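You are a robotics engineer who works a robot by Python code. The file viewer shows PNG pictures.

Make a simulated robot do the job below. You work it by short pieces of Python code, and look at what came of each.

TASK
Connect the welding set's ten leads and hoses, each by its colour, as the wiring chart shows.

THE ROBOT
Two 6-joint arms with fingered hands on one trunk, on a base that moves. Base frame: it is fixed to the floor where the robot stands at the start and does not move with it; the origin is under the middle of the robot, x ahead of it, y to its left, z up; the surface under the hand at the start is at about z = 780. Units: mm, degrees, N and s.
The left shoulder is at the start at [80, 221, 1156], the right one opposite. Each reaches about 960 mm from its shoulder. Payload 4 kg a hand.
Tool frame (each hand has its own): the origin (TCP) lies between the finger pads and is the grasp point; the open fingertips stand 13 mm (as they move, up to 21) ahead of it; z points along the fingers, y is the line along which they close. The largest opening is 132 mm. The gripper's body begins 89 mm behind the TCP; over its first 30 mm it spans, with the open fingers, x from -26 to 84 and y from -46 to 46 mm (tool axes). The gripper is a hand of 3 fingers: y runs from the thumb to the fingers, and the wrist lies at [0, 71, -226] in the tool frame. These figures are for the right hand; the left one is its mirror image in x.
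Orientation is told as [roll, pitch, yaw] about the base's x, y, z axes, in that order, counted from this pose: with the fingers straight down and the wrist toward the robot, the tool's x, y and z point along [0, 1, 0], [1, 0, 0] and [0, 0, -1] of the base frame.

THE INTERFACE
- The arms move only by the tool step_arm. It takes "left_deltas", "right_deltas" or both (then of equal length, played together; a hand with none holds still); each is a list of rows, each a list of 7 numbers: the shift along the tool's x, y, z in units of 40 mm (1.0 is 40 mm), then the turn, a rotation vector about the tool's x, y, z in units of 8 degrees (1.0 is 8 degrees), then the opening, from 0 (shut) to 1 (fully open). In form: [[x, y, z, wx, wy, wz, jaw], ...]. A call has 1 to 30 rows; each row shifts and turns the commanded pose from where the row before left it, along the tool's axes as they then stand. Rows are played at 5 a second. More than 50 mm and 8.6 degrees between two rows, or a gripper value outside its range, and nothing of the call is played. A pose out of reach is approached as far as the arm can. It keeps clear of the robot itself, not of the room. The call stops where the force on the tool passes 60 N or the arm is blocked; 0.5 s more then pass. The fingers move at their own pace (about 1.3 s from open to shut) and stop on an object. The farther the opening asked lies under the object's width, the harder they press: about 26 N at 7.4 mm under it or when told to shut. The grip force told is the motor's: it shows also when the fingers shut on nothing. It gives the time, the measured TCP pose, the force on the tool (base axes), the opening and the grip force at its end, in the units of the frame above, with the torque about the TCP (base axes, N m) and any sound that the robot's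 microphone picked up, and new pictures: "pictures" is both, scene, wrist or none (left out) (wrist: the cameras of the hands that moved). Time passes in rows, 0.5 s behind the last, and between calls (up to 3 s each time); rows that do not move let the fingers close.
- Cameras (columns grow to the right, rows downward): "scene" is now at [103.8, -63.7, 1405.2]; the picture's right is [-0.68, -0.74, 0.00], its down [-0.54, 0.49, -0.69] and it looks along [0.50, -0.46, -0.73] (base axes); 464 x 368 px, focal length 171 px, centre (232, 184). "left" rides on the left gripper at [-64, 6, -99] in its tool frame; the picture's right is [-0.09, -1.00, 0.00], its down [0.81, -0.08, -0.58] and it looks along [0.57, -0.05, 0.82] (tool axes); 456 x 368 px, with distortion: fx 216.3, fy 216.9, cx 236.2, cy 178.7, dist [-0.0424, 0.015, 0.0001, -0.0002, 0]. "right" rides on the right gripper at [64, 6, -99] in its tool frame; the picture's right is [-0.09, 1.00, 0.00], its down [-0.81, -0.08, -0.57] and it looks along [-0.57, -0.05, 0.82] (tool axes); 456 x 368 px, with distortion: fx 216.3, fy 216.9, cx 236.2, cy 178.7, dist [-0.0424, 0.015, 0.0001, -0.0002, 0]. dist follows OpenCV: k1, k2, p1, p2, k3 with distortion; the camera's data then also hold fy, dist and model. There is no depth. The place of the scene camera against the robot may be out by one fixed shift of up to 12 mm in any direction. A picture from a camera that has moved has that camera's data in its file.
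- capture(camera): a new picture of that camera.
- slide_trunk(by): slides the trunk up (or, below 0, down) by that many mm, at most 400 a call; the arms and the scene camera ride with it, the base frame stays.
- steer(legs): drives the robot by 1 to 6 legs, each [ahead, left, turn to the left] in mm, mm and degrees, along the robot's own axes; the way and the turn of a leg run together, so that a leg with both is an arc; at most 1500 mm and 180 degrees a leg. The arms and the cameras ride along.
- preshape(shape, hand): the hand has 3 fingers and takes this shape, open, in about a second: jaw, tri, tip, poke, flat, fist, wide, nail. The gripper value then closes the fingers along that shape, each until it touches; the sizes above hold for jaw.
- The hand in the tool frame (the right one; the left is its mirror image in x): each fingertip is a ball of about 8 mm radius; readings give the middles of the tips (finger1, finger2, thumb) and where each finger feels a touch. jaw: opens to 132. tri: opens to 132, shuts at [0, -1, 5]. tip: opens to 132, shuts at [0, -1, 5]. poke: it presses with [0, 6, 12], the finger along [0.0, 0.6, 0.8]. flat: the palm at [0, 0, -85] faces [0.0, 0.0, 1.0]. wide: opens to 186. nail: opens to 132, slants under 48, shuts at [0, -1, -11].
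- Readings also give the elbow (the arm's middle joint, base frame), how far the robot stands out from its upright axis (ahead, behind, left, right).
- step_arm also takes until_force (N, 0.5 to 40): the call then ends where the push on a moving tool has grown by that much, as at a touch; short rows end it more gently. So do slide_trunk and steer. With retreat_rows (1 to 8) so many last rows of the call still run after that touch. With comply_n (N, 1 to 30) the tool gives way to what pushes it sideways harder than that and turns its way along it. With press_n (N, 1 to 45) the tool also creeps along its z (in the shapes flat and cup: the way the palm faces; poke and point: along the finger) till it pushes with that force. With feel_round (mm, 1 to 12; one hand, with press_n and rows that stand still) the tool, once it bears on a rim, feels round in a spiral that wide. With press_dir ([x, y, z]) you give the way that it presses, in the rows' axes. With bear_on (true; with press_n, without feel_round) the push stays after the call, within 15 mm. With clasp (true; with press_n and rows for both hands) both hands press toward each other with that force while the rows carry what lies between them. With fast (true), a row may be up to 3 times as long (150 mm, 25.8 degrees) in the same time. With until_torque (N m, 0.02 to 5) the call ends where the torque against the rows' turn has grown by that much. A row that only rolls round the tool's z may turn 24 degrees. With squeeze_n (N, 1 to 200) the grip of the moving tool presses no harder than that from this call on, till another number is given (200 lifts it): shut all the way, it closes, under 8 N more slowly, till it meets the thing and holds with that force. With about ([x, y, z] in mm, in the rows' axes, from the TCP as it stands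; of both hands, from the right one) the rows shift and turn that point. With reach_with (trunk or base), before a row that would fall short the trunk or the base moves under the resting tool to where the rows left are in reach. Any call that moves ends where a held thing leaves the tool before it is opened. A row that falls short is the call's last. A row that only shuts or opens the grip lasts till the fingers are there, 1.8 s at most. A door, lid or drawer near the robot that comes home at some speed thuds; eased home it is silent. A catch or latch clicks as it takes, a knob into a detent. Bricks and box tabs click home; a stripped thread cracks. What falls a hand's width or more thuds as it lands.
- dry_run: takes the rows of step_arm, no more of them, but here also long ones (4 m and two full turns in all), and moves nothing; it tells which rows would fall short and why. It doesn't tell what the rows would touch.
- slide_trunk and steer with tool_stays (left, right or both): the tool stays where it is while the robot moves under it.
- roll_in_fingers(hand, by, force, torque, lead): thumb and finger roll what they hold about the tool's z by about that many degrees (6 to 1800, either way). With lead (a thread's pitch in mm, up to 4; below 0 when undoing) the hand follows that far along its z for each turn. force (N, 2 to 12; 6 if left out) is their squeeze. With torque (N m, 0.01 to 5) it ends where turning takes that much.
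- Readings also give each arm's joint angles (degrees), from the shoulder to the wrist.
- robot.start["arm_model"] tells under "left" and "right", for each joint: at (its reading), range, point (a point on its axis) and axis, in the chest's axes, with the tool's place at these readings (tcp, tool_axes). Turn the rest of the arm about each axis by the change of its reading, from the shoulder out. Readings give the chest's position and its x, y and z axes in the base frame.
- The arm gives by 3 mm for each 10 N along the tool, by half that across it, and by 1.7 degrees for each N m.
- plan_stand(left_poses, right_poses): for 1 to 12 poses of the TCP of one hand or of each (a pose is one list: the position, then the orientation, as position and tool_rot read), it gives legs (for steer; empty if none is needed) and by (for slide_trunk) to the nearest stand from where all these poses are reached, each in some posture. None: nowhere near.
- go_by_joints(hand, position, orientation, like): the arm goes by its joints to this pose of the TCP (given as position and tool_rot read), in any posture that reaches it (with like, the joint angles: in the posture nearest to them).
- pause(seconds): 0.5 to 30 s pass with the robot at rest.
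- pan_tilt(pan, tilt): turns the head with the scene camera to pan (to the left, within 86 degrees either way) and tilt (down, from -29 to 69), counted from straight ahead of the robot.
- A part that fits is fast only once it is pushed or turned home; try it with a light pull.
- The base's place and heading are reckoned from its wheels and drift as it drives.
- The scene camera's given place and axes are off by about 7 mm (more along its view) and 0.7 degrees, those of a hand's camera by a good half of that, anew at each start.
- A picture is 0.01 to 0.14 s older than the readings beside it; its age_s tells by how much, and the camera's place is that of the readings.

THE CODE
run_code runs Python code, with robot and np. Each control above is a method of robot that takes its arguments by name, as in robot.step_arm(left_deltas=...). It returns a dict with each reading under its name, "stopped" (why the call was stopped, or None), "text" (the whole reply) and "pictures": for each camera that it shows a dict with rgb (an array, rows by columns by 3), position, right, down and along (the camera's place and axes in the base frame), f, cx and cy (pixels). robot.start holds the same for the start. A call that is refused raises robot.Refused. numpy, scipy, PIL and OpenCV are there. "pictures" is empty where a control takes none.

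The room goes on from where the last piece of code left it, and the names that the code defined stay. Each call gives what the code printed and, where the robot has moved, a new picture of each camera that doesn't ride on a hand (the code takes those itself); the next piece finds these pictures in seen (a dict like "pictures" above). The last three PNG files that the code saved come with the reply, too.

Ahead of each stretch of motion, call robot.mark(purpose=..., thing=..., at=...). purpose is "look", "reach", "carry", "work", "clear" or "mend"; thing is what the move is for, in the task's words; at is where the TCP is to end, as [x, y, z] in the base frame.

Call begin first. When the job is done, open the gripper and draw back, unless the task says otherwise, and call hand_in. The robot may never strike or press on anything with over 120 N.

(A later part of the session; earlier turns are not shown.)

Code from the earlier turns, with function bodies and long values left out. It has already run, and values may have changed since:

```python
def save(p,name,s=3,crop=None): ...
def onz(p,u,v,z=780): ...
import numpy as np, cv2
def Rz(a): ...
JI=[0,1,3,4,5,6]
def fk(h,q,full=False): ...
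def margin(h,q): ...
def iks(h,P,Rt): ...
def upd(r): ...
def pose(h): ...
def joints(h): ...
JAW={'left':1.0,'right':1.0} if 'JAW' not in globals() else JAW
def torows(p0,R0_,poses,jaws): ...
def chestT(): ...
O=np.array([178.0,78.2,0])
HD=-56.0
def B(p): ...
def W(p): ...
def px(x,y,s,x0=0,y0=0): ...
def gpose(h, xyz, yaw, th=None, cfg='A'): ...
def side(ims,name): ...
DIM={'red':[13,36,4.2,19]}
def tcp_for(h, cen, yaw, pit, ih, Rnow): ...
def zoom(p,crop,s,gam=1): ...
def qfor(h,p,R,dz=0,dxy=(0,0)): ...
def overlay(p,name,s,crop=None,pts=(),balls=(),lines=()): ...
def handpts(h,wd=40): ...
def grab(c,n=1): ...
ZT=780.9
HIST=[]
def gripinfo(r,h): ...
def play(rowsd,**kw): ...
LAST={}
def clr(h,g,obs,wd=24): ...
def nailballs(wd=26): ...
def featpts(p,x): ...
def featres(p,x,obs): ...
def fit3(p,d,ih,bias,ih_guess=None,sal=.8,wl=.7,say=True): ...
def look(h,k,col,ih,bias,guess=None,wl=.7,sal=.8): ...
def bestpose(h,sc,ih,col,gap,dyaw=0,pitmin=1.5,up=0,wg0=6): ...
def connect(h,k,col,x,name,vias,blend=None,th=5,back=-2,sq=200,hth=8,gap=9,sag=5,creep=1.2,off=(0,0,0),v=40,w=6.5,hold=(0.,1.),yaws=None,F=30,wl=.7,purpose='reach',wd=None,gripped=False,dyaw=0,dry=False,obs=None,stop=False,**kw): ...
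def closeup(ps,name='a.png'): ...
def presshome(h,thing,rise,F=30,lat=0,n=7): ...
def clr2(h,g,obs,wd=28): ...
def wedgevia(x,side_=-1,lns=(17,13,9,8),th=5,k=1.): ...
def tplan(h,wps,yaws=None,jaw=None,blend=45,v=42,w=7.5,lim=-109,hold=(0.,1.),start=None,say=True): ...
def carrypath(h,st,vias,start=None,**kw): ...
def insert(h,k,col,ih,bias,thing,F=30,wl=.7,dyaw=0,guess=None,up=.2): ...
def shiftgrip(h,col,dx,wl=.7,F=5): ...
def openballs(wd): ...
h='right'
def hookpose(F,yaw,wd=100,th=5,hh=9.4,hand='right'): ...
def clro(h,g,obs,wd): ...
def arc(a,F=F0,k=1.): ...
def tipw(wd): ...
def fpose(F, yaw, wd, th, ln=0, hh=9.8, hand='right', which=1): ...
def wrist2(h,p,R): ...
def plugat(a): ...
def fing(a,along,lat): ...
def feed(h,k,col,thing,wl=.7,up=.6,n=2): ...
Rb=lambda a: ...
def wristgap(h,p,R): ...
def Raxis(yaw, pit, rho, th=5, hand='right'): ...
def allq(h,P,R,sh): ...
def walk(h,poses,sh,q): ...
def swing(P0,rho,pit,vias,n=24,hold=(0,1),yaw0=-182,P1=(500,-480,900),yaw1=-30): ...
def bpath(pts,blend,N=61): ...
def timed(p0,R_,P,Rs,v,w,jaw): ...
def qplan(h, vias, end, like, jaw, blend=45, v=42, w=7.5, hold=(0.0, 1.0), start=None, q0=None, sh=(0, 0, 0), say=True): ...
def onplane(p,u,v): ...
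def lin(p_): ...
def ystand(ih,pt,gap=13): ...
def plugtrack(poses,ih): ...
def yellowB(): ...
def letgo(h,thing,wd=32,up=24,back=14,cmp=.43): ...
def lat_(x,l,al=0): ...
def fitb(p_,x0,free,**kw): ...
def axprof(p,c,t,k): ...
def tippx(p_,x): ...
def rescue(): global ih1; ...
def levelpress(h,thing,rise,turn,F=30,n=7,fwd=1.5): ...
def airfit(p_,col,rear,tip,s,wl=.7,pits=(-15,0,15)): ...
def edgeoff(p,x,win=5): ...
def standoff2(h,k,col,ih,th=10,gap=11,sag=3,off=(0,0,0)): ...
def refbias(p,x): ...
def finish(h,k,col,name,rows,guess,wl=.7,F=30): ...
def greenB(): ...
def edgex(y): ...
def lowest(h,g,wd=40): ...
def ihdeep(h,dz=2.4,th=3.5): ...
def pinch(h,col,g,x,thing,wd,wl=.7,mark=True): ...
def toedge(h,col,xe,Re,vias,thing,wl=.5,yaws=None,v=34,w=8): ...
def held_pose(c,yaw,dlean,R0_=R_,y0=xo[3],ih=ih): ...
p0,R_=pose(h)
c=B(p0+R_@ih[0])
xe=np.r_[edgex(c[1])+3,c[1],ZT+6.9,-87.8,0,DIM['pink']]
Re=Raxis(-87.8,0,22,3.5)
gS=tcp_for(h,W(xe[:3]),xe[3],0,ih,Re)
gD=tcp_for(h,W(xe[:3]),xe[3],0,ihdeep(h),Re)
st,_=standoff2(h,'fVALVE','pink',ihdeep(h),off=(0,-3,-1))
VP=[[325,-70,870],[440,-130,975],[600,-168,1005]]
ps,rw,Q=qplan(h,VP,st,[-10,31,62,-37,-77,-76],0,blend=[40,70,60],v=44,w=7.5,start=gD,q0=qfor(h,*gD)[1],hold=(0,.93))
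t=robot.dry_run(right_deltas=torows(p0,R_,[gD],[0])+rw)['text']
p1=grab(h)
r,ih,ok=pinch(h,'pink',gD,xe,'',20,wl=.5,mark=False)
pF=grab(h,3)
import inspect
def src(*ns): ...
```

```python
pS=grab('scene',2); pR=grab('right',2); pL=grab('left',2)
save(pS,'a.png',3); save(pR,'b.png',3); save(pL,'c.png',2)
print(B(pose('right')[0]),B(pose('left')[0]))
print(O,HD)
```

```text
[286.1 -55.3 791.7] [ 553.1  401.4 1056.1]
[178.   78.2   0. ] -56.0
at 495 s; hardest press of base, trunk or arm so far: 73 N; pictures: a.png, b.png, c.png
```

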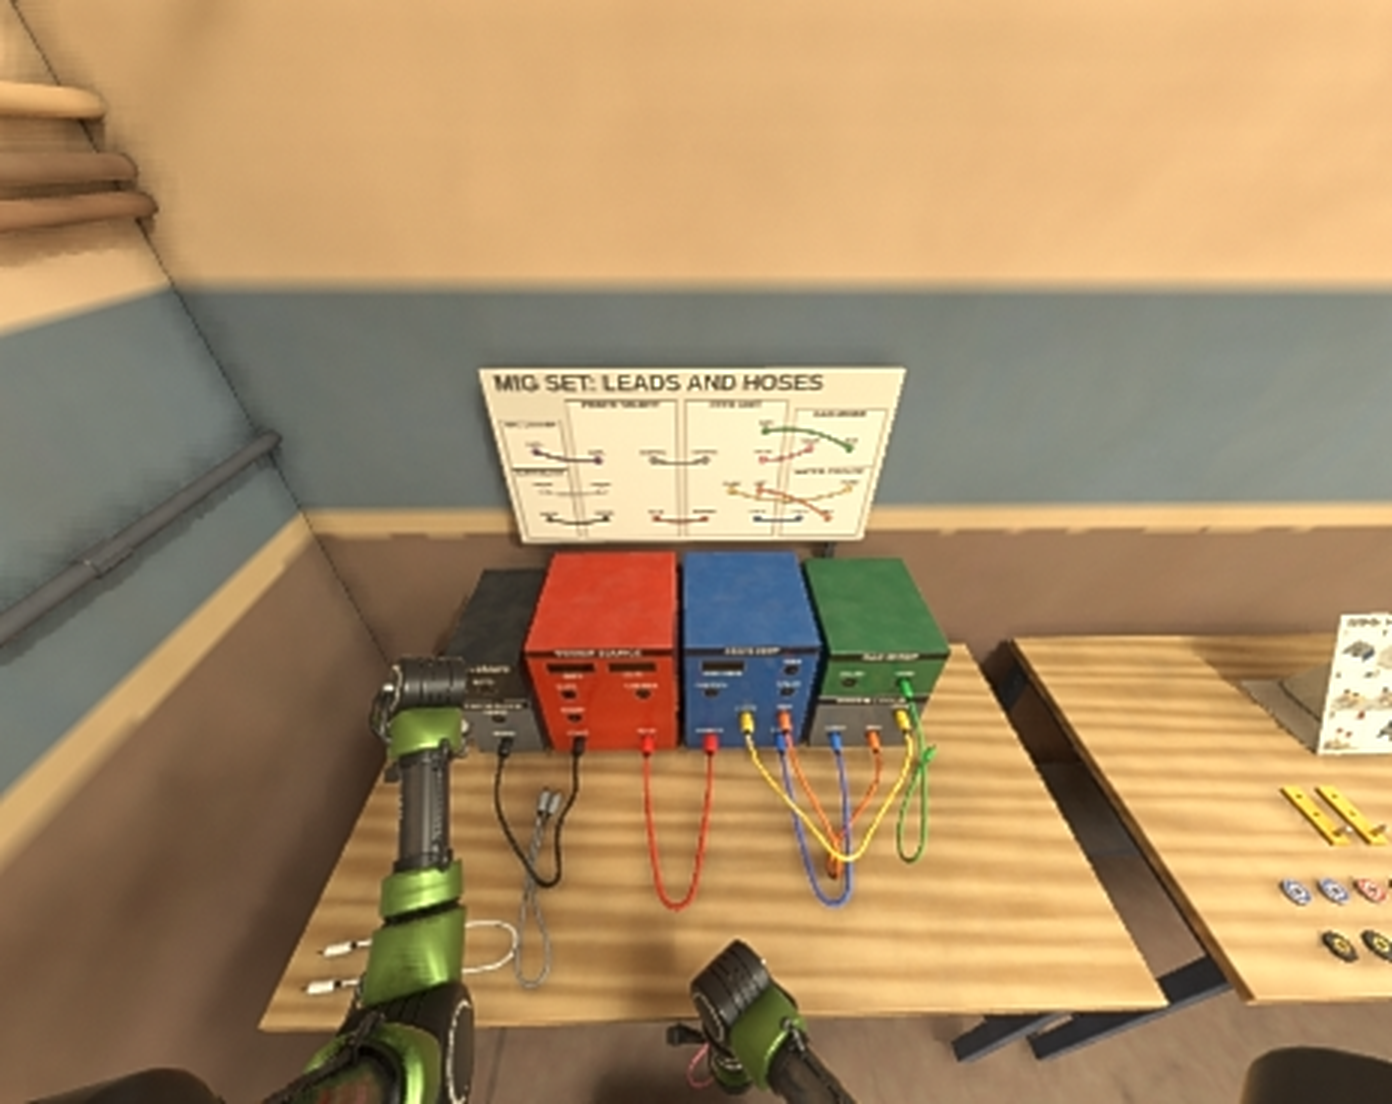

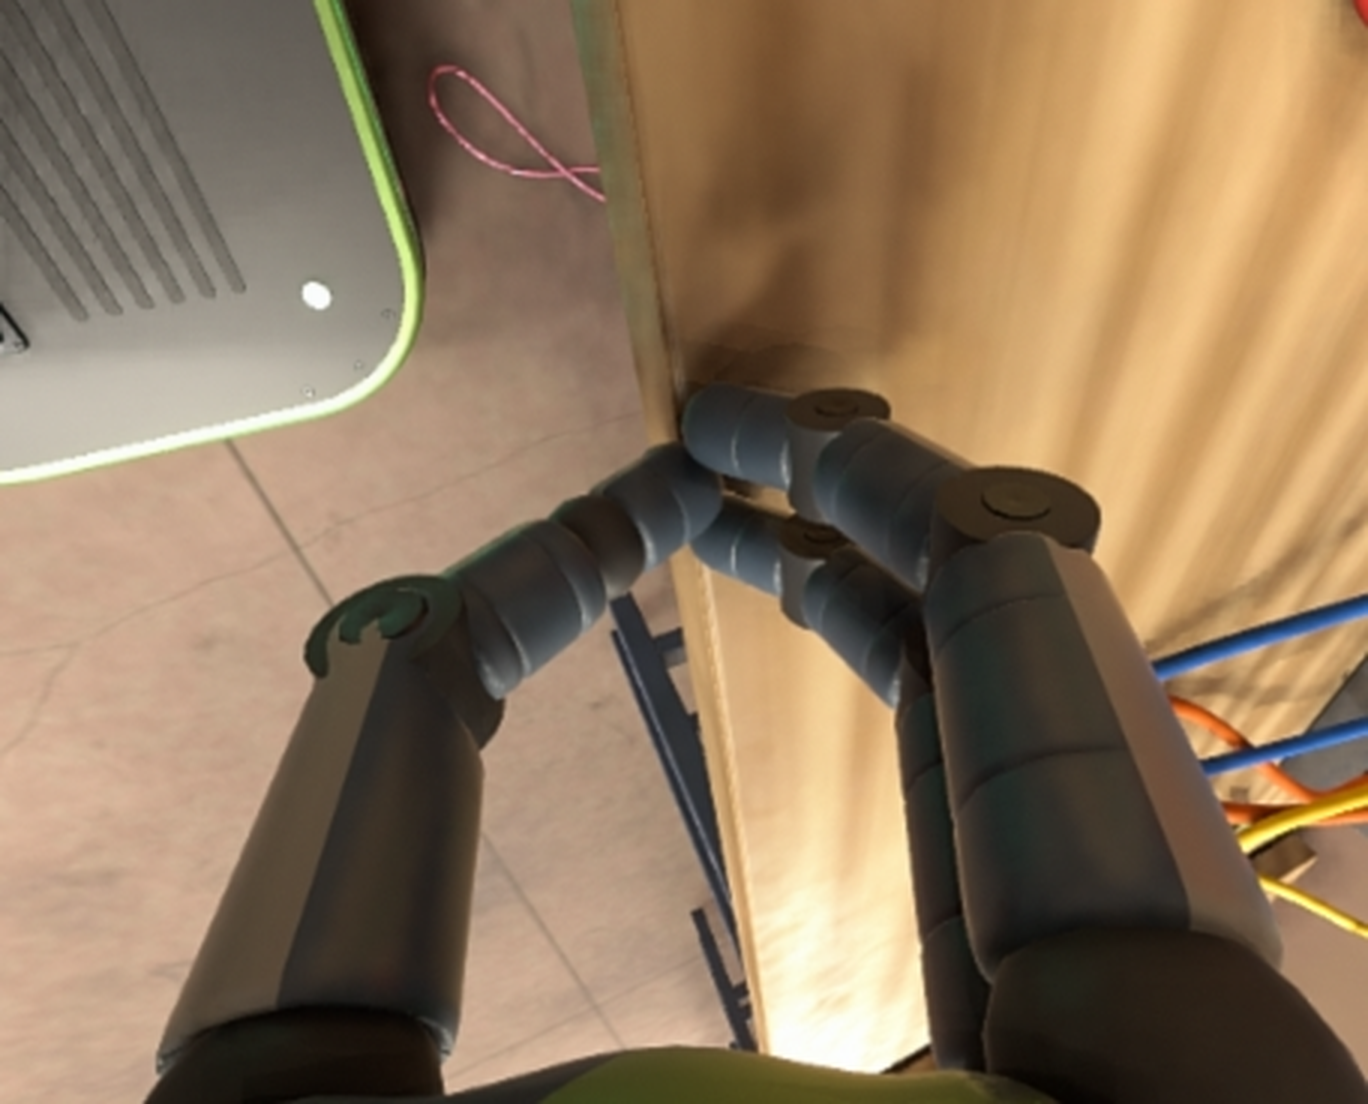

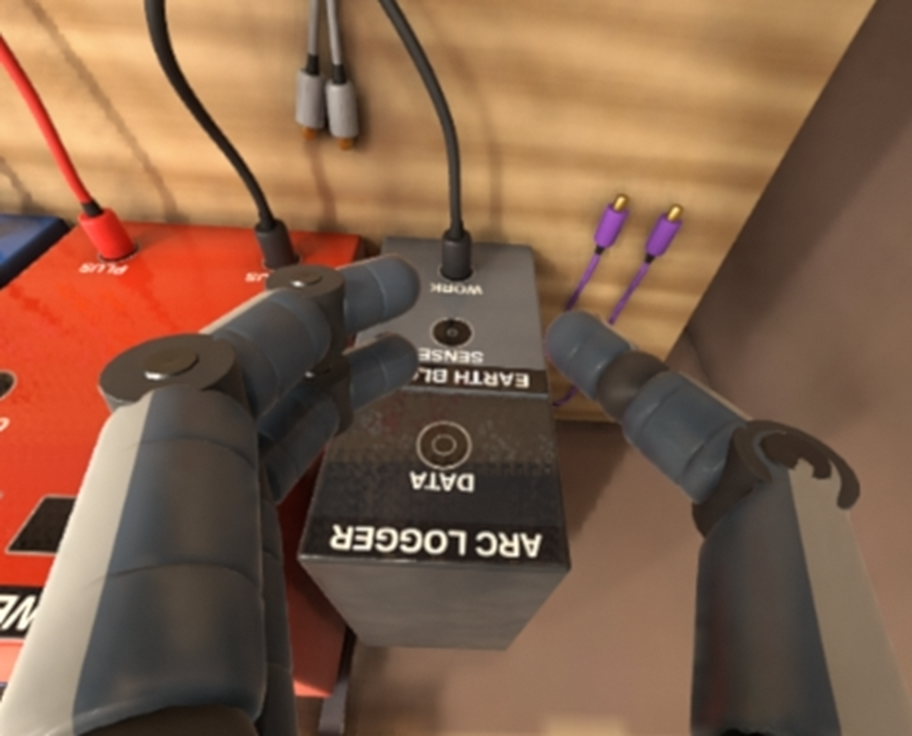

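```python
for q in [(445,67),(432,90),(460,140),(515,173),(565,175),(600,170),(605,200),(500,105)]:
    print(q,B(onz(pR,*px(*q,3),4)).round())
# base outline
for z in (200,250,300,350):
    print(z,[B(onz(pR,*px(*q,3),z)).round() for q in [(345,0),(425,270),(370,385),(0,480)]])
for q in [(690,1075),(705,1088),(700,1050)]: print(q,B(onz(pS,*px(*q,3),4)).round())
print(robot.start.keys())
print(robot.start['text'][:3000])
```

```text
(445, 67) [306.  14.   4.]
(432, 90) [287.  -5.   4.]
(460, 140) [303. -54.   4.]
(515, 173) [355. -93.   4.]
(565, 175) [ 413. -103.    4.]
(600, 170) [ 457. -102.    4.]
(605, 200) [ 458. -136.    4.]
(500, 105) [355. -25.   4.]
200 [array([234.,  60., 200.]), array([ 232., -138.,  200.]), array([ 149., -235.,  200.]), array([-172., -249.,  200.])]
250 [array([236.,  57., 250.]), array([ 233., -127.,  250.]), array([ 156., -216.,  250.]), array([-141., -230.,  250.])]
300 [array([237.,  54., 300.]), array([ 235., -116.,  300.]), array([ 164., -198.,  300.]), array([-110., -211.,  300.])]
350 [array([239.,  50., 350.]), array([ 237., -105.,  350.]), array([ 172., -180.,  350.]), array([ -79., -191.,  350.])]
(690, 1075) [297.   7.   4.]
(705, 1088) [276. -30.   4.]
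(700, 1050) [342. -17.   4.]
dict_keys(['stopped', 'text', 'time', 'left_position', 'left_tool_rot', 'left_ft_force', 'left_moment', 'left_gripper_width', 'left_finger_force', 'left_shape', 'left_fingertips', 'left_joint angles', 'left_elbow', 'right_position', 'right_tool_rot', 'right_ft_force', 'right_moment', 'right_gripper_width', 'right_finger_force', 'right_shape', 'right_fingertips', 'right_joint angles', 'right_elbow', 'trunk travel left (down, up)', 'robot x, y, heading', 'stands out', 'chest position', 'chest axes', 'head pan, tilt', 'pictures', 'arm_model'])
time: 0.0
left_position: [728.3, 220.1, 612.0]
left_tool_rot: [0.0, -28.6, 0.0]
left_ft_force: [0.7, 0.6, 0.3]
left_moment: [-0.04, 0.0, -0.04]
left_gripper_width: 131.9
left_finger_force: 0.1
left_shape: jaw
left_fingertips: [[-12.5, 74.1, 5.4], [13.8, 74.4, 5.0], [-0.2, -74.6, 3.9]]
left_joint angles: [0.0, 37.2, 0.0, 53.2, 0.0, -101.7, 0.0]
left_elbow: [335.7, 220.5, 883.5]
right_position: [239.0, -242.4, 1271.6]
right_tool_rot: [0.0, 0.1, -0.1]
right_ft_force: [-0.8, 0.0, -0.4]
right_moment: [0.02, 0.01, -0.01]
right_gripper_width: 131.6
right_finger_force: 0.1
right_shape: jaw
right_fingertips: [[11.9, 74.0, 5.1], [-12.6, 73.8, 4.6], [-0.2, -74.6, 4.2]]
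right_joint angles: [5.3, 89.1, 0.0, 123.0, 3.6, 108.2, -3.0]
right_elbow: [452.8, -256.1, 1186.1]
trunk travel left (down, up): [-409.0, 431.0]
robot x, y, heading: [-2.1, -0.4, 0.3]
stands out: [807.0, 290.0, 292.0, 310.0]
chest position: [3.3, -0.8, 1156.9]
chest axes: [[1.0, 0.0, -0.0033], [0.0, 1.0, 0.0001], [0.0033, -0.0001, 1.0]]
head pan, tilt: [-42.5, 46.5]
at 495 s; hardest press of base, trunk or arm so far: 73 N; pictures: none, as the robot has not moved
```

```python
for r_,kw in HIST[-22:]:
    h='right'
    print(r_['time'],r_['right_shape'],B(r_['right_position']).round(1),'w',r_['right_gripper_width'],'f',r_['right_finger_force'],'F',r_['right_ft_force'],{k:(np.round(v,2).tolist() if k=='press_dir' else v) for k,v in kw.items()},(r_['stopped'] or '')[:30])
    print('      tips',r_['right_fingertips'],'touch',r_.get('right_touch'))
print([ (k,v) for k,v in robot.start.items() if k=='text'][0][1][3000:])
```

```text
441.0 nail [ 698.  -382.3  993.3] w 10.5 f 25.8 F [-3.3, 3.2, 1.3] {'until_force': 7} stopped in row 4 (right hand):
      tips [[12.5, 10.7, -10.7], [-12.4, 11.1, -11.3], [0.2, -13.3, -13.2]] touch [[7.7, 5.8, -3.8], [-7.9, 5.8, -6.4], [-1.1, -9.3, -9.3]]
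442.5 nail [ 711.9 -382.6  998.9] w 0.0 f 25.5 F [0.3, 0.6, -0.8] {'press_n': 30, 'press_dir': [-1.0, -0.01, -0.02], 'squeeze_n': 200} stopped in row 5 (right hand):
      tips [[11.3, 4.1, -12.1], [-12.6, 4.3, -11.9], [0.4, -4.5, -12.9]] touch None
454.1 nail [ 217.4 -493.2  810.4] w 40.1 f 0.0 F [0.8, 0.1, 0.4] {} 
      tips [[12.0, 27.7, -10.8], [-12.3, 27.2, -11.5], [0.2, -29.1, -12.4]] touch None
456.3 nail [ 259.2 -509.   743.8] w 31.0 f 0.1 F [0.1, -1.1, 0.4] {} 
      tips [[11.8, 23.1, -10.9], [-11.5, 23.1, -10.5], [0.0, -24.5, -12.3]] touch None
458.3 nail [ 262.  -505.7  740.2] w 13.5 f 26.2 F [-0.2, 0.8, -0.8] {'squeeze_n': 200} 
      tips [[12.5, 14.4, -10.4], [-11.7, 14.5, -10.9], [0.7, -12.8, -13.6]] touch [[11.8, 7.7, -12.7], [-11.1, 9.2, -11.0], [-0.1, -6.8, -13.9]]
463.3 nail [ 687.  -384.   980.2] w 11.9 f 26.4 F [-0.5, -0.1, -0.1] {} 
      tips [[12.0, 13.0, -11.7], [-11.6, 13.0, -12.2], [-0.2, -14.2, -13.1]] touch [[10.8, 8.5, -11.3], [-10.3, 8.6, -11.8], [0.5, -8.7, -13.2]]
464.6 nail [ 692.6 -383.7  986.3] w 12.6 f 26.2 F [0.3, 0.1, 0.3] {} 
      tips [[12.0, 13.0, -11.7], [-11.6, 13.0, -12.2], [-0.2, -14.2, -13.1]] touch [[10.5, 7.6, -12.7], [-11.0, 7.6, -12.6], [0.1, -9.4, -12.5]]
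466.1 nail [ 699.8 -384.4  985.4] w 12.3 f 25.8 F [-1.6, 2.4, 0.2] {'until_force': 7} stopped in row 4 (right hand):
      tips [[12.0, 13.0, -11.7], [-11.6, 13.0, -12.2], [-0.2, -14.2, -13.1]] touch [[11.5, 7.7, -13.3], [-10.3, 8.5, -13.1], [-0.5, -8.9, -12.6]]
468.1 nail [ 713.6 -385.7  988.8] w 12.3 f 26.3 F [-12.2, 16.1, 0.1] {'press_n': 30, 'press_dir': [-1.0, -0.0, 0.06], 'squeeze_n': 200} 
      tips [[12.0, 13.0, -11.7], [-12.2, 14.1, -11.1], [0.4, -12.4, -14.5]] touch [[10.8, 9.4, -14.0], [-11.7, 8.9, -12.4], [-0.6, -7.7, -13.6]]
469.0 nail [ 712.6 -384.9  988.9] w 12.5 f 25.7 F [2.6, -6.2, -2.2] {} 
      tips [[12.0, 13.0, -11.7], [-12.2, 14.1, -11.1], [0.4, -12.4, -14.5]] touch [[11.0, 8.7, -13.7], [-11.8, 8.7, -11.2], [0.4, -7.6, -13.4]]
474.8 nail [479.1 -64.3 800.9] w 25.5 f 0.1 F [-1.1, -0.1, 0.3] {} 
      tips [[11.9, 20.8, -10.4], [-12.0, 21.5, -10.1], [-0.4, -21.9, -12.0]] touch None
476.5 nail [485.1 -61.6 781.5] w 23.1 f 0.1 F [-1.2, -0.7, -0.1] {} 
      tips [[11.6, 20.1, -10.8], [-12.0, 20.2, -10.5], [0.5, -19.9, -12.4]] touch None
478.3 nail [484.9 -61.2 779.3] w 10.2 f 7.9 F [0.8, 0.5, 1.1] {'press_n': 4, 'press_dir': [0.06, -0.12, 0.99], 'squeeze_n': 8} 
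      tips [[11.8, 12.2, -11.0], [-11.5, 11.7, -11.1], [-0.2, -12.6, -13.1]] touch [[12.1, 6.3, -9.5], [-10.7, 6.2, -9.6], [0.3, -6.9, -9.6]]
479.4 nail [445.6 -70.9 801.9] w 0.0 f 5.6 F [0.2, 0.1, 0.4] {} stopped in row 4 (right hand):
      tips [[13.0, 5.4, -11.1], [-12.0, 6.1, -10.1], [-0.7, -7.4, -12.0]] touch None
480.8 nail [467.3 -69.1 799.7] w 23.5 f 0.0 F [1.0, -0.5, -1.1] {} 
      tips [[12.0, 20.3, -10.8], [-11.9, 20.1, -10.9], [0.2, -21.5, -11.7]] touch None
481.7 nail [465.7 -69.8 841.9] w 69.1 f 0.1 F [-0.8, 0.7, -0.4] {} 
      tips [[11.8, 43.1, 2.6], [-11.2, 43.2, 2.5], [0.9, -43.2, 2.5]] touch None
484.5 jaw [466.2 -70.2 808.5] w 31.2 f 0.2 F [0.3, 0.8, 0.1] {} 
      tips [[11.9, 23.9, 5.1], [-11.9, 23.6, 5.2], [-0.1, -23.5, 4.4]] touch None
485.7 jaw [463.  -70.  796.7] w 22.8 f 0.2 F [-0.4, 0.5, 0.4] {} 
      tips [[11.6, 19.5, 5.9], [-12.2, 19.7, 4.1], [-0.2, -20.9, 4.3]] touch None
487.5 jaw [462.4 -71.3 794.4] w 9.0 f 25.8 F [-0.1, 0.6, 3.3] {'press_n': 6, 'press_dir': [0.03, -0.06, 1.0], 'squeeze_n': 200} 
      tips [[12.8, 11.7, 4.8], [-12.0, 11.5, 5.3], [-0.8, -11.8, 2.7]] touch [[11.4, 6.3, 7.0], [-11.6, 6.0, 6.4], [0.1, -7.0, 5.0]]
489.6 jaw [292.  -55.5 798.2] w 8.2 f 25.6 F [-0.1, -0.3, -0.3] {} 
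      tips [[12.8, 11.7, 4.8], [-12.0, 11.5, 5.3], [-0.8, -11.8, 2.7]] touch [[12.3, 6.1, 6.0], [-11.2, 6.1, 6.0], [0.2, -6.5, 5.0]]
491.9 jaw [286.6 -56.4 793.7] w 20.1 f 0.0 F [0.0, 0.7, -0.8] {} 
      tips [[12.6, 17.8, 4.3], [-11.7, 18.6, 4.1], [0.4, -19.1, 3.8]] touch [None, None, [0.0, -11.7, 6.3]]
494.2 jaw [288.5 -55.4 791.6] w 0.0 f 5.2 F [0.1, -0.3, 2.0] {'squeeze_n': 200} 
      tips [[11.8, 9.1, 6.6], [-12.3, 4.1, 4.2], [0.1, -7.9, 3.2]] touch [[16.4, 6.8, 15.2], None, [0.4, -5.4, 9.3]]
at 495 s; hardest press of base, trunk or arm so far: 73 N; pictures: none, as the robot has not moved
```

```python
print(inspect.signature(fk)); o=fk('right',joints('right'),True); print(type(o),len(o)); print(o)
print(joints('right'),joints('left'),JI if 'JI' in globals() else '')
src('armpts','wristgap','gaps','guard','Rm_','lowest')
print(chestT())
```

```text
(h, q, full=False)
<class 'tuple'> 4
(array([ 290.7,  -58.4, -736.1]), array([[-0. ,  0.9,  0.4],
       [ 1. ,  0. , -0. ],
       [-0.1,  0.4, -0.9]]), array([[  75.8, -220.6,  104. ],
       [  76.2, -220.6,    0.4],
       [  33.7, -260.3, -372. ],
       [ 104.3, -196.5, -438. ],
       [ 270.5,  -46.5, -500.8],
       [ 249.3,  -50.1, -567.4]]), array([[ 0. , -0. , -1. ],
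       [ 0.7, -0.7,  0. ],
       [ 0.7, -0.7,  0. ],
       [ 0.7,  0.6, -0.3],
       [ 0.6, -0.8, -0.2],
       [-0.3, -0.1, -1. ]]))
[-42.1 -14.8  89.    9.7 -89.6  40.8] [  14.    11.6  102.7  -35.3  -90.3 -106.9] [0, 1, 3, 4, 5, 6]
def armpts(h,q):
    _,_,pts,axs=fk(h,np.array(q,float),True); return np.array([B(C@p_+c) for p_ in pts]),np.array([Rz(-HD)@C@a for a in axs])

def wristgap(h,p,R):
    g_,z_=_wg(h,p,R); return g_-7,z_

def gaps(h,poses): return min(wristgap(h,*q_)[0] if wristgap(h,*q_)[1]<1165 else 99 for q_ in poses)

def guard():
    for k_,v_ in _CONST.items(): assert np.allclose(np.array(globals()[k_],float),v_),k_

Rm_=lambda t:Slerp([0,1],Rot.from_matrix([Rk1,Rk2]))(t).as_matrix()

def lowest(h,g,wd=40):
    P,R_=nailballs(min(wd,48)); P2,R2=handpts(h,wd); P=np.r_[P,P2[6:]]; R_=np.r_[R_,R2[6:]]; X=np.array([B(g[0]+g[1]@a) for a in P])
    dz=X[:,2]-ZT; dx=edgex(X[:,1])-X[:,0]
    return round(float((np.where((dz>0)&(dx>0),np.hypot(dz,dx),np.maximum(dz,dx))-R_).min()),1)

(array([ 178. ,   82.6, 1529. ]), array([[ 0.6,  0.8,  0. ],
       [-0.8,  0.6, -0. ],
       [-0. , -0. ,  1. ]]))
at 495 s; hardest press of base, trunk or arm so far: 73 N; pictures: none, as the robot has not moved
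```

```python
def chestB(bx,by,z,hd=0.3):
    return W([bx+2,by,z]),Rz(HD+hd)
def armB(h,q,cC):
    c_,C_=cC; p_,R_,pts,axs=fk(h,np.array(q,float),True); return np.array([B(C_@a+c_) for a in list(pts)+[p_]]),Rz(-HD)@C_@R_
def slabdist(P,zlo=735):
    dx=np.maximum(edgex(P[:,1])-P[:,0],0); dz=np.maximum(np.maximum(zlo-P[:,2],P[:,2]-ZT),0); return np.hypot(dx,dz)
def armclear(h,q,cC,zlo=735):
    P,R_=armB(h,q,cC); S=np.concatenate([np.linspace(P[i],P[i+1],12) for i in range(len(P)-1)]); return slabdist(S,zlo).min()
def solve(h,p,R,cC):
    c_,C_=cC; S=iks(h,C_.T@(p-c_),C_.T@R); return S
print(solve('right',*gpose('right',[540,-150,12],-15,2),chestB(-100,0,750)))
for z in (750,800,850):
  for bx in (-8,-60,-100,-150,-200):
    cC=chestB(bx,0,z); S=solve('right',*gpose('right',[540,-150,12],-15,2),cC)
    out=[]
    for s in S[:2]:
        q=s[1] if isinstance(s,tuple) else s
        out.append((np.round(q).tolist(),int(margin('right',q)),int(armclear('right',q,cC)),armB('right',q,cC)[0][2].round().tolist()))
    print(z,bx,out)
```

```text
[]
750 -8 [([-16.0, 32.0, 26.0, -35.0, -82.0, -45.0], 23, 167, [293.0, -155.0, 453.0]), ([-16.0, 32.0, 26.0, 145.0, 82.0, 135.0], 18, 167, [293.0, -155.0, 452.0])]
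750 -60 []
750 -100 []
750 -150 []
750 -200 []
800 -8 []
800 -60 []
800 -100 []
800 -150 []
800 -200 []
850 -8 []
850 -60 []
850 -100 []
850 -150 []
850 -200 []
at 495 s; hardest press of base, trunk or arm so far: 73 N; pictures: none, as the robot has not moved
```

```python
cC=chestT()
def poseq(h,q,cC=None):
    c_,C_=cC or chestT(); p_,R_=fk(h,np.array(q,float)); return C_@p_+c_,C_@R_
def handB(h,g,wd=40):
    P,R_=handpts(h,wd); return np.array([B(g[0]+g[1]@a) for a in P]),R_
for h,qs in (('right',[[75,-8,85,0,-85,-50],[80,-5,80,0,-85,-60],[70,-10,80,-10,-88,-80]]),('left',[[75,-5,100,0,-105,-100],[80,0,95,-10,-100,-150],[80,0,95,0,-105,-120]])):
    for q in qs:
        g=poseq(h,q); X,R_=handB(h,g); P,_=armB(h,q,cC); print(h,q,'tcp',B(g[0]).round(),'z axis',(Rz(-HD)@g[1][:,2]).round(2),'x axis',(Rz(-HD)@g[1][:,0]).round(2),'hand xmax',(X[:,0]+R_).max().round(),'arm',P[2:6].round().tolist())
```

```text
right [75, -8, 85, 0, -85, -50] tcp [ 232. -525.  815.] z axis [ 0.6 -0.2 -0.8] x axis [0.4 0.9 0.1] hand xmax 278.0 arm [[71.0, -204.0, 1153.0], [97.0, -298.0, 1091.0], [157.0, -517.0, 1039.0], [154.0, -508.0, 970.0]]
right [80, -5, 80, 0, -85, -60] tcp [ 212. -531.  805.] z axis [ 0.6 -0.1 -0.8] x axis [0.3 0.9 0.1] hand xmax 258.0 arm [[75.0, -223.0, 1153.0], [93.0, -317.0, 1088.0], [133.0, -538.0, 1028.0], [131.0, -526.0, 959.0]]
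right [70, -10, 80, -10, -88, -80] tcp [ 200. -411.  777.] z axis [ 0.4  0.3 -0.8] x axis [-0.2  0.9  0.3] hand xmax 258.0 arm [[65.0, -192.0, 1153.0], [96.0, -276.0, 1081.0], [172.0, -481.0, 1001.0], [154.0, -465.0, 936.0]]
left [75, -5, 100, 0, -105, -100] tcp [234. 487. 932.] z axis [ 0.6 -0.4 -0.7] x axis [ 0.4  0.9 -0.2] hand xmax 281.0 arm [[73.0, 229.0, 1152.0], [102.0, 337.0, 1124.0], [160.0, 562.0, 1144.0], [157.0, 550.0, 1075.0]]
left [80, 0, 95, -10, -100, -150] tcp [130. 503. 931.] z axis [ 0.1 -0.6 -0.8] x axis [ 0.9  0.4 -0.2] hand xmax 194.0 arm [[78.0, 261.0, 1154.0], [97.0, 372.0, 1126.0], [136.0, 600.0, 1146.0], [123.0, 596.0, 1077.0]]
left [80, 0, 95, 0, -105, -120] tcp [200. 506. 939.] z axis [ 0.5 -0.5 -0.7] x axis [ 0.6  0.8 -0.1] hand xmax 245.0 arm [[78.0, 261.0, 1154.0], [97.0, 372.0, 1126.0], [136.0, 600.0, 1146.0], [134.0, 588.0, 1077.0]]
at 495 s; hardest press of base, trunk or arm so far: 73 N; pictures: none, as the robot has not moved
```

```python
gR=gpose('right',[170,-490,850],-30,8); gL=gpose('left',[150,540,960],20,8)
for h,g in (('right',gR),('left',gL)):
    for s in solve(h,*g,cC)[:3]:
        q=s[1] if isinstance(s,tuple) else s; X,R_=handB(h,g); print(h,np.round(q),int(margin(h,q)),'hand xmax',(X[:,0]+R_).max().round(),armB(h,q,cC)[0][2:6].round().tolist())
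```

```text
right [  62.  -23.  103.  -36.  -56. -105.] 43 hand xmax 236.0 [[23.0, -121.0, 1169.0], [71.0, -211.0, 1113.0], [178.0, -413.0, 1073.0], [162.0, -456.0, 1020.0]]
right [ 62. -23. 103. 144.  56.  75.] 19 hand xmax 236.0 [[23.0, -121.0, 1169.0], [71.0, -211.0, 1113.0], [178.0, -413.0, 1073.0], [162.0, -456.0, 1020.0]]
left [  73.  -20.  120.  -20.  -64. -137.] 27 hand xmax 203.0 [[44.0, 134.0, 1164.0], [78.0, 243.0, 1145.0], [145.0, 463.0, 1183.0], [136.0, 508.0, 1130.0]]
left [ 73. -20. 120. 160.  64.  43.] 3 hand xmax 203.0 [[44.0, 134.0, 1164.0], [78.0, 243.0, 1145.0], [145.0, 463.0, 1183.0], [136.0, 508.0, 1130.0]]
at 495 s; hardest press of base, trunk or arm so far: 73 N; pictures: none, as the robot has not moved
```

```python
gR=gpose('right',[125,-510,860],-90,5); gL=gpose('left',[160,610,980],15,8)
posR,rowsR,QR=qplan('right',[[268,-90,835],[215,-330,855]],gR,[60,-10,90,0,-80,-40],30/132,blend=[25,80],v=44)
posL,rowsL,QL=qplan('left',[[330,500,1040]],gL,[70,-10,105,-20,-70,-130],JAW['left'],blend=[100],v=44)
for h,P_,Q_ in (('right',posR,QR),('left',posL,QL)):
    X,R_=handB(h,P_[-1]); print(h,'xmax',(X[:,0]+R_).max().round(),armB(h,Q_[-1],cC)[0][2:6].round().tolist()); print(np.array([B(p_) for p_,_ in P_]).round().T); print(Q_.round().T); print([lowest(h,g) for g in P_])
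n=max(len(rowsR),len(rowsL)); pad=lambda rows,n:rows+[[0,0,0,0,0,0,rows[-1][6]]]*(n-len(rows))
print(robot.dry_run(right_deltas=pad(rowsR,n),left_deltas=pad(rowsL,n))['text'])
```

```text
rows 13 margin 18 q min [-41. -37.  94. -38. -97. -65.] max [ 66. -12. 112.   9. -90.  40.] step 15.0 end [ 66. -12.  96. -38. -97. -65.]
  rows 12 margin 24 q min [  15.  -11.  105.  -35.  -91. -147.] max [  76.   10.  122.  -14.  -66. -108.] step 7.0 end [  76.   -9.  114.  -14.  -66. -147.]
right xmax 254.0 [[59.0, -183.0, 1154.0], [102.0, -279.0, 1106.0], [196.0, -490.0, 1085.0], [151.0, -495.0, 1031.0]]
[[ 279.  267.  257.  248.  239.  229.  218.  204.  187.  168.  149.  133.  125.]
 [ -68.  -99. -140. -182. -223. -265. -306. -346. -386. -424. -462. -495. -510.]
 [ 808.  833.  839.  843.  846.  850.  852.  855.  856.  858.  859.  860.  860.]]
[[-41. -39. -33. -24. -12.   3.  18.  32.  43.  52.  59.  64.  66.]
 [-18. -24. -29. -33. -36. -37. -36. -34. -30. -25. -20. -14. -12.]
 [ 94. 103. 107. 109. 111. 112. 112. 111. 110. 107. 103.  99.  96.]
 [  9.   7.   4.  -0.  -5. -11. -17. -23. -27. -31. -35. -37. -38.]
 [-91. -93. -92. -91. -91. -90. -90. -91. -92. -93. -95. -97. -97.]
 [ 40.  38.  32.  23.  11.  -3. -17. -30. -41. -50. -57. -63. -65.]]
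[38.3, 65.2, 72.0, 77.4, 83.4, 89.7, 95.8, 101.2, 108.6, 118.8, 131.4, 143.6, 149.8]
left xmax 206.0 [[67.0, 203.0, 1153.0], [94.0, 315.0, 1144.0], [148.0, 534.0, 1203.0], [144.0, 579.0, 1150.0]]
[[ 534.  495.  457.  418.  380.  343.  306.  271.  237.  203.  174.  160.]
 [ 410.  427.  444.  461.  479.  498.  518.  539.  560.  582.  601.  610.]
 [1055. 1052. 1049. 1046. 1042. 1036. 1028. 1019. 1007.  995.  985.  980.]]
[[  15.   19.   23.   28.   34.   40.   47.   54.   61.   68.   73.   76.]
 [  10.    6.    2.   -1.   -5.   -7.   -9.  -10.  -11.  -10.  -10.   -9.]
 [ 105.  110.  114.  117.  120.  122.  122.  122.  120.  118.  115.  114.]
 [ -35.  -34.  -32.  -31.  -29.  -27.  -25.  -22.  -20.  -17.  -15.  -14.]
 [ -91.  -90.  -90.  -89.  -87.  -85.  -82.  -78.  -75.  -71.  -68.  -66.]
 [-108. -111. -115. -118. -121. -125. -129. -133. -137. -142. -145. -147.]]
[273.9, 271.4, 269.0, 266.5, 262.8, 257.0, 249.2, 239.4, 230.1, 222.9, 219.5, 218.9]
right hand would fall short: row 7, 8, 9, 10, 11, 12, 13 (row 7: the arm would meet the robot's body; short by 18.0 mm and 1.0 degrees; another posture of the arm reaches the last pose; with reach_with the robot looks for a place from which the rows are in reach)
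left fingertips at the last pose, as now bent (base frame): [[748.0, 275.0, 973.0], [766.0, 259.0, 976.0], [790.0, 306.0, 975.0]]
right fingertips at the last pose, as now bent (base frame): [[-161.0, -311.0, 855.0], [-182.0, -322.0, 857.0], [-177.0, -309.0, 857.0]]
at 495 s; hardest press of base, trunk or arm so far: 73 N; pictures: scene
```

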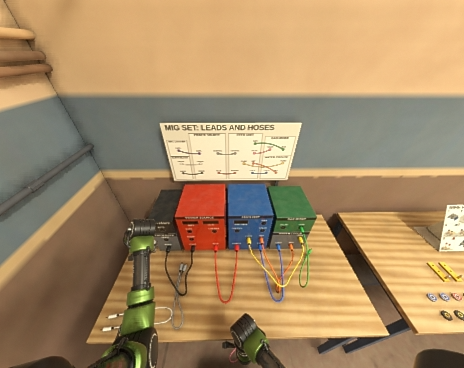

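```python
gR=gpose('right',[135,-530,860],-90,5)
posR,rowsR,QR=qplan('right',[[305,-85,840],[345,-240,860],[300,-440,865]],gR,[60,-10,90,0,-80,-40],30/132,blend=[25,80,90],v=46)
X,R_=handB('right',posR[-1]); print('xmax',(X[:,0]+R_).max().round(),armB('right',QR[-1],cC)[0][2:6].round().tolist()); print(np.array([B(p_) for p_,_ in posR]).round().T); print(QR.round().T)
n=max(len(rowsR),len(rowsL))
t=robot.dry_run(right_deltas=pad(rowsR,n),left_deltas=pad(rowsL,n))['text']; print(t)
if 'fall short' not in t:
    robot.mark(purpose='mend',thing='pink lead on the floor: hands off the bench so the trunk can go down',at=gR[0].round().tolist())
    r=play({'right':pad(rowsR,n),'left':pad(rowsL,n)}); print(r['stopped'],B(pose('right')[0]),B(pose('left')[0]),r['stands out'])
```

```text
rows 15 margin 16 q min [-39. -23.  93. -38. -99. -65.] max [ 66.  -8. 106.   9. -92.  38.] step 10.0 end [ 66.  -8.  93. -38. -98. -65.]
xmax 264.0 [[68.0, -203.0, 1153.0], [111.0, -299.0, 1105.0], [206.0, -510.0, 1085.0], [161.0, -515.0, 1031.0]]
[[ 293.  307.  318.  328.  335.  335.  330.  321.  308.  286.  257.  221.  183.  150.  135.]
 [ -66.  -94. -135. -177. -219. -263. -306. -348. -389. -427. -459. -483. -504. -522. -530.]
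 [ 809.  839.  846.  852.  856.  860.  862.  863.  864.  864.  864.  863.  861.  860.  860.]]
[[-39. -33. -25. -16.  -6.   3.  12.  21.  29.  36.  43.  50.  57.  63.  66.]
 [-16. -19. -21. -22. -23. -23. -22. -20. -18. -16. -14. -13. -11.  -9.  -8.]
 [ 93. 100. 103. 105. 105. 106. 106. 105. 103. 101. 100.  98.  97.  94.  93.]
 [  9.   6.   2.  -2.  -6. -10. -14. -18. -21. -25. -29. -32. -35. -37. -38.]
 [-92. -97. -97. -97. -97. -97. -97. -98. -98. -99. -99. -99. -99. -98. -98.]
 [ 38.  33.  24.  15.   5.  -4. -13. -22. -30. -37. -44. -51. -57. -63. -65.]]
every row is in reach
left fingertips at the last pose, as now bent (base frame): [[748.0, 275.0, 973.0], [766.0, 259.0, 976.0], [790.0, 306.0, 975.0]]
right fingertips at the last pose, as now bent (base frame): [[-173.0, -330.0, 855.0], [-194.0, -342.0, 857.0], [-188.0, -328.0, 857.0]]
t 498.1 stopped: None {}
  right [-184.2, -331.7, 862.6] [-5.5, -0.2, -56.1] F [-0.5, -0.3, 0.0] M [0.0, 0.01, -0.02] w 30.9 g 0.1 q [ 66.   -8.9  94.1 -38.3 -97.7 -64.7]
  left [773.8, 287.0, 981.0] [8.0, 0.0, -131.0] F [0.5, -0.3, 0.2] M [0.02, 0.01, -0.02] w 33.2 g 0.0 q [  76.3   -8.8  113.7  -13.2  -66.3 -147.6]
  >> left joints allow a turn about the tool's z of: [20.0, -80.0]
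  >> right joints allow a turn about the tool's z of: [40.0, -90.0]
  >> hardest press of base, trunk or arm so far: 73 N
  >> stops so far: 2
None [ 137.3 -529.5  862.6] [160.1 610.7 981. ] [290.0, 290.0, 674.0, 567.0]
at 498 s; hardest press of base, trunk or arm so far: 73 N; pictures: scene
```

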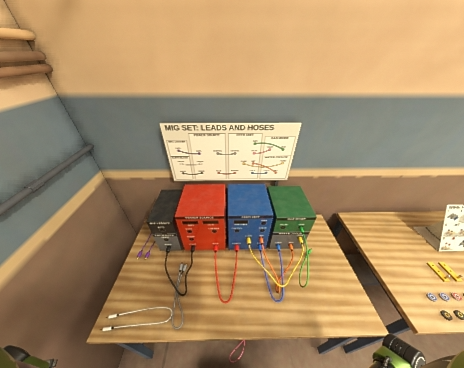

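```python
pS=grab('scene',2); pR=grab('right'); pL=grab('left')
save(pS,'a.png',3,crop=(60,200,464,368)); side([zoom(pL,(0,0,456,368),1.5),zoom(pR,(0,0,456,368),1.5)],'b.png'); print(B(pS['position']))
```

```text
[ 117.9    0.9 1797.3]
at 498 s; hardest press of base, trunk or arm so far: 73 N; pictures: a.png, b.png
```

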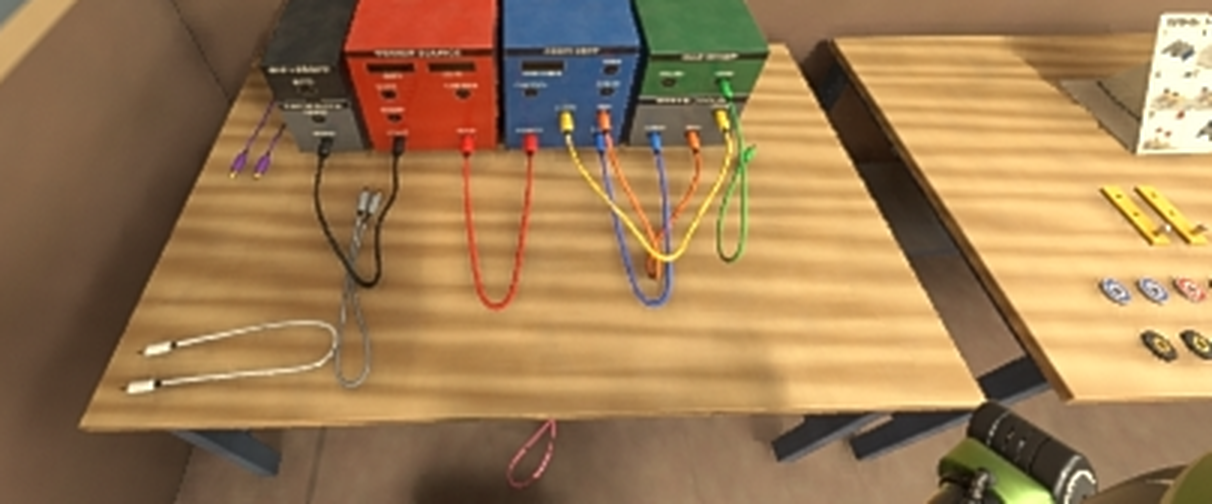

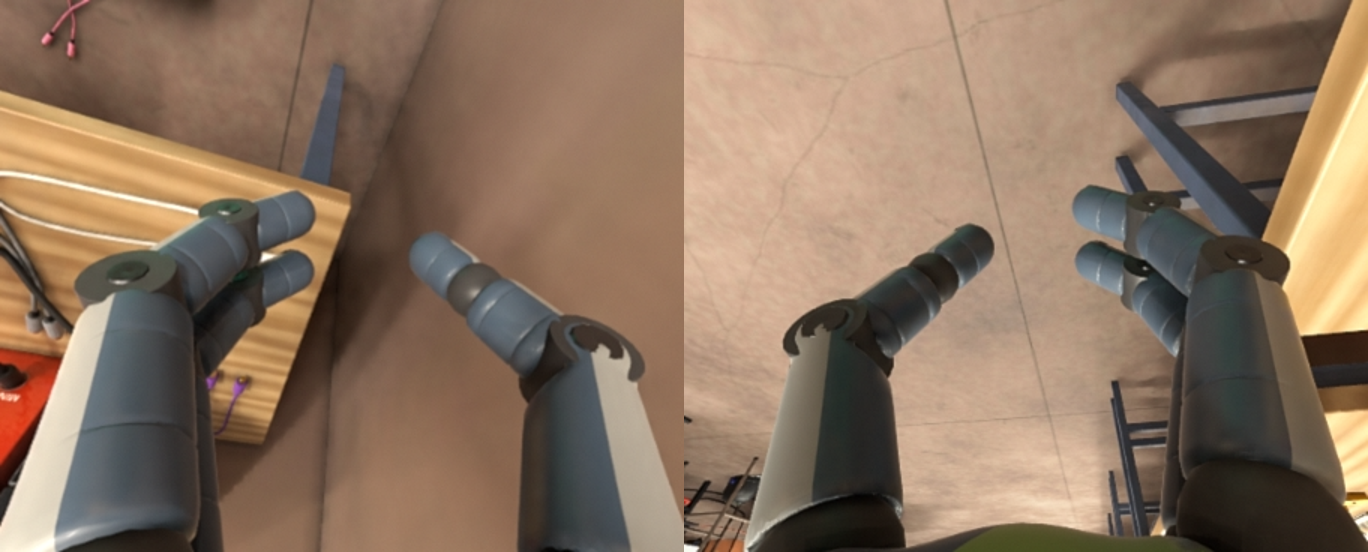

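```python
zoom(pL,(0,0,80,60),10).save('a.png')
for q in [(49,37),(72,48)]: print(B(onz(pL,*px(*q,1.5),7)).round())
print('legs',B(onz(pL,*px(338,66,1.5),0)).round(),B(onz(pR,*px(1122-684,86,1.5),0)).round())
robot.mark(purpose='mend',thing='pink lead on the floor: trunk down',at=(pose('right')[0]-[0,0,775]).round().tolist())
r=robot.slide_trunk(by=-400); upd(r); print(r['stopped'],r['chest position'],B(r['right_position']),r['right_ft_force'],r['left_ft_force'])
if not r['stopped']:
    r=robot.slide_trunk(by=-378); upd(r); print(r['stopped'],r['chest position'],B(r['right_position']),r['right_ft_force'],r['left_ft_force'],r['trunk travel left (down, up)'])
pS=grab('scene',2); save(pS,'b.png',3)
```

```text
[ 503. -173.    7.]
[ 510. -119.    7.]
legs [299. 599.  -0.] [ 357. -664.    0.]
None [176.1, 83.6, 1129.5] [ 135.8 -530.1  463. ] [0.5, 0.1, -0.3] [-0.8, 0.5, 0.5]
None [174.8, 82.9, 754.6] [ 137.4 -529.5   85. ] [0.0, 0.8, 0.3] [-0.3, 0.1, 0.3] [-4.0, 836.0]
at 509 s; hardest press of base, trunk or arm so far: 73 N; pictures: scene, a.png, b.png
```

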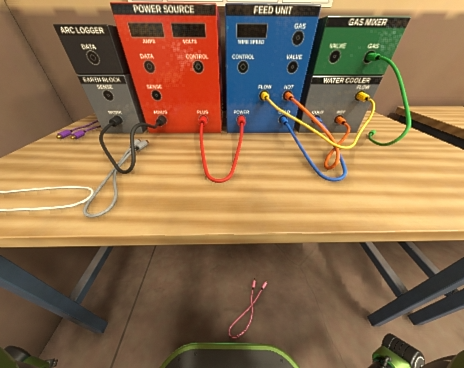

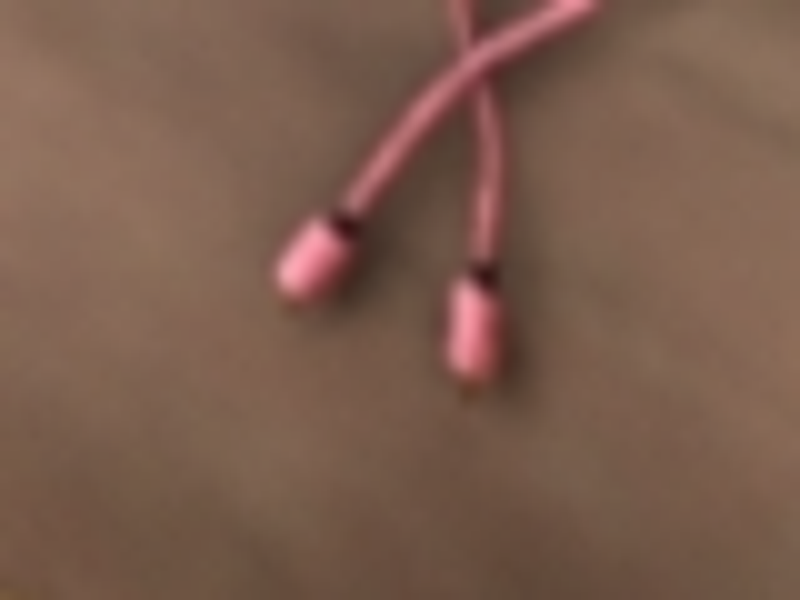

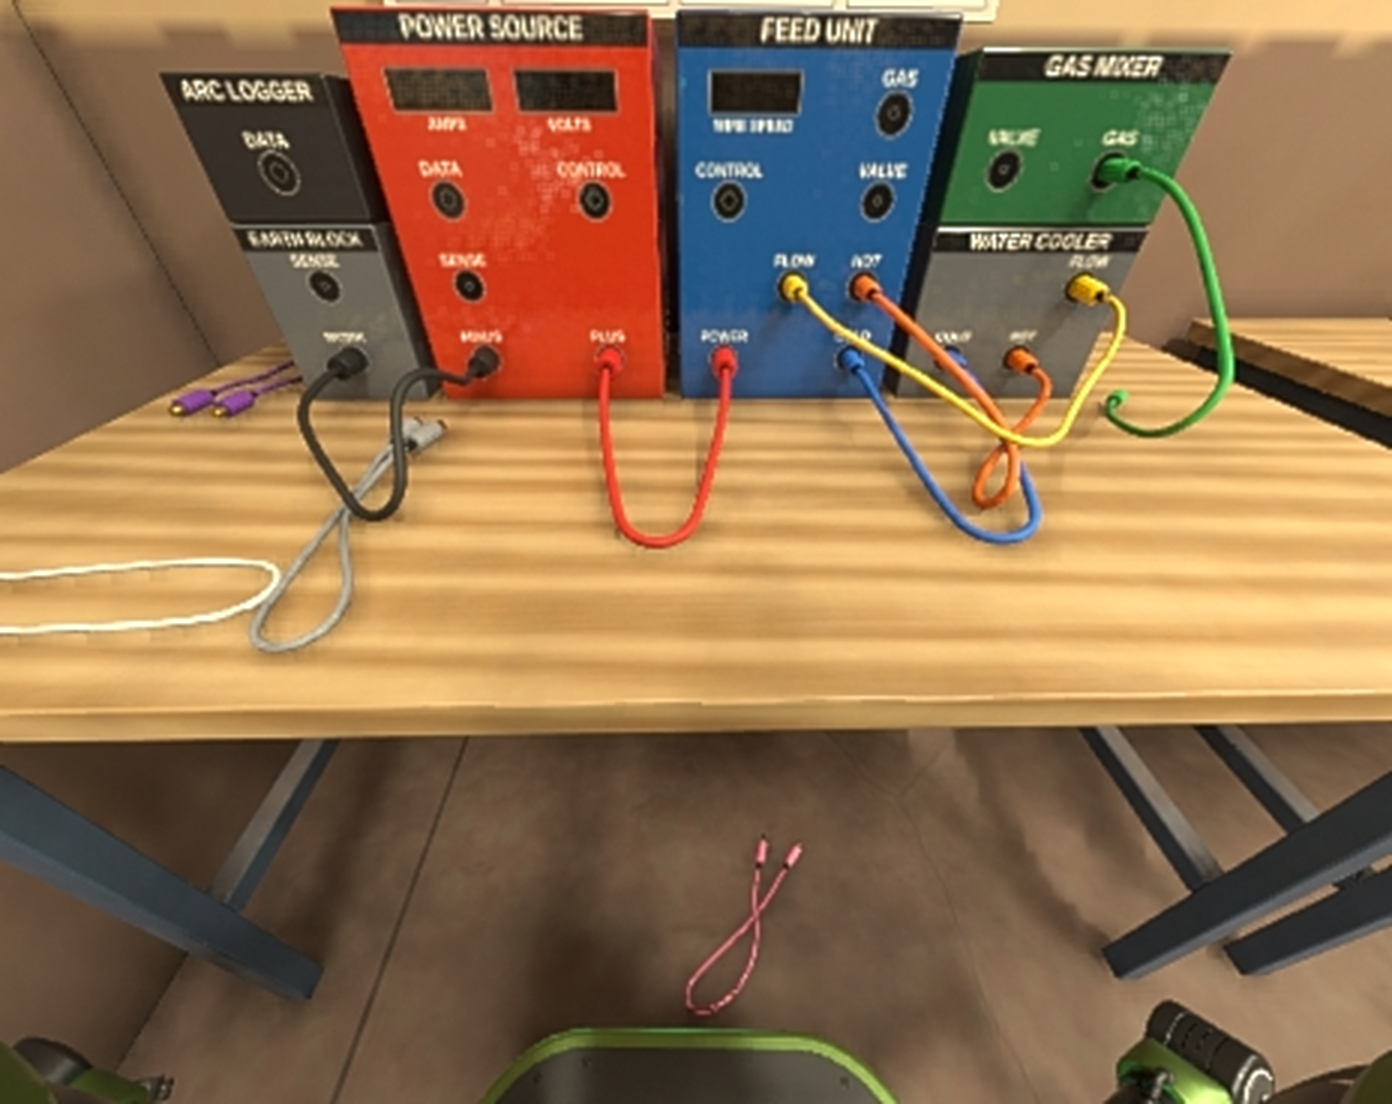

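```python
zoom(pS,(225,270,280,345),14).save('a.png')
for q in [(787,867),(801,845),(760,868),(764,838),(700,1012),(1122,975),(305,997)]: print(q,B(onz(pS,*px(*q,3),5)).round())
for q in [(345,222),(288,305),(485,275),(467,392)]: print(B(onz(pL,*px(*q,10),7)).round())
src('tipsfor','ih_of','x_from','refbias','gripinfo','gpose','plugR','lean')
```

```text
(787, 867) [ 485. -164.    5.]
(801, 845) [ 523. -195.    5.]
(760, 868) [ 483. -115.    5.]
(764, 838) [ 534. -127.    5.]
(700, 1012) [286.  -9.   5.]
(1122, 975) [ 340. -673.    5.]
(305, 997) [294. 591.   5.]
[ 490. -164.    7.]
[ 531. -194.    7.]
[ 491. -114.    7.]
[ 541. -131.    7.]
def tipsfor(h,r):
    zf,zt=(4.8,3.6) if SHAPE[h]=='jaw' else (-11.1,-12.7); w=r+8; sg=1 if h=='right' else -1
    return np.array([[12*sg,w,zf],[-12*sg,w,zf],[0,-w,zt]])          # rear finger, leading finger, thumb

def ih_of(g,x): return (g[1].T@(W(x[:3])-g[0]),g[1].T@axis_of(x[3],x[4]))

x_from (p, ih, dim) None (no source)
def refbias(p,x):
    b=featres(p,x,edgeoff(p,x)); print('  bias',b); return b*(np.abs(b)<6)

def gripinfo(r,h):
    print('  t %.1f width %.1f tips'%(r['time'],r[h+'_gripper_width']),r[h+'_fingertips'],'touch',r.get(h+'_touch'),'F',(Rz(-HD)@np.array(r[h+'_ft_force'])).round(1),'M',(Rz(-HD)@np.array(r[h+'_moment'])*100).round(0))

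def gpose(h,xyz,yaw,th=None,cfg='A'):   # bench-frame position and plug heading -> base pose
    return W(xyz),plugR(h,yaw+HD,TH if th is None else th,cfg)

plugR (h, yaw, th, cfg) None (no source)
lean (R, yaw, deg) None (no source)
at 509 s; hardest press of base, trunk or arm so far: 73 N; pictures: a.png
```

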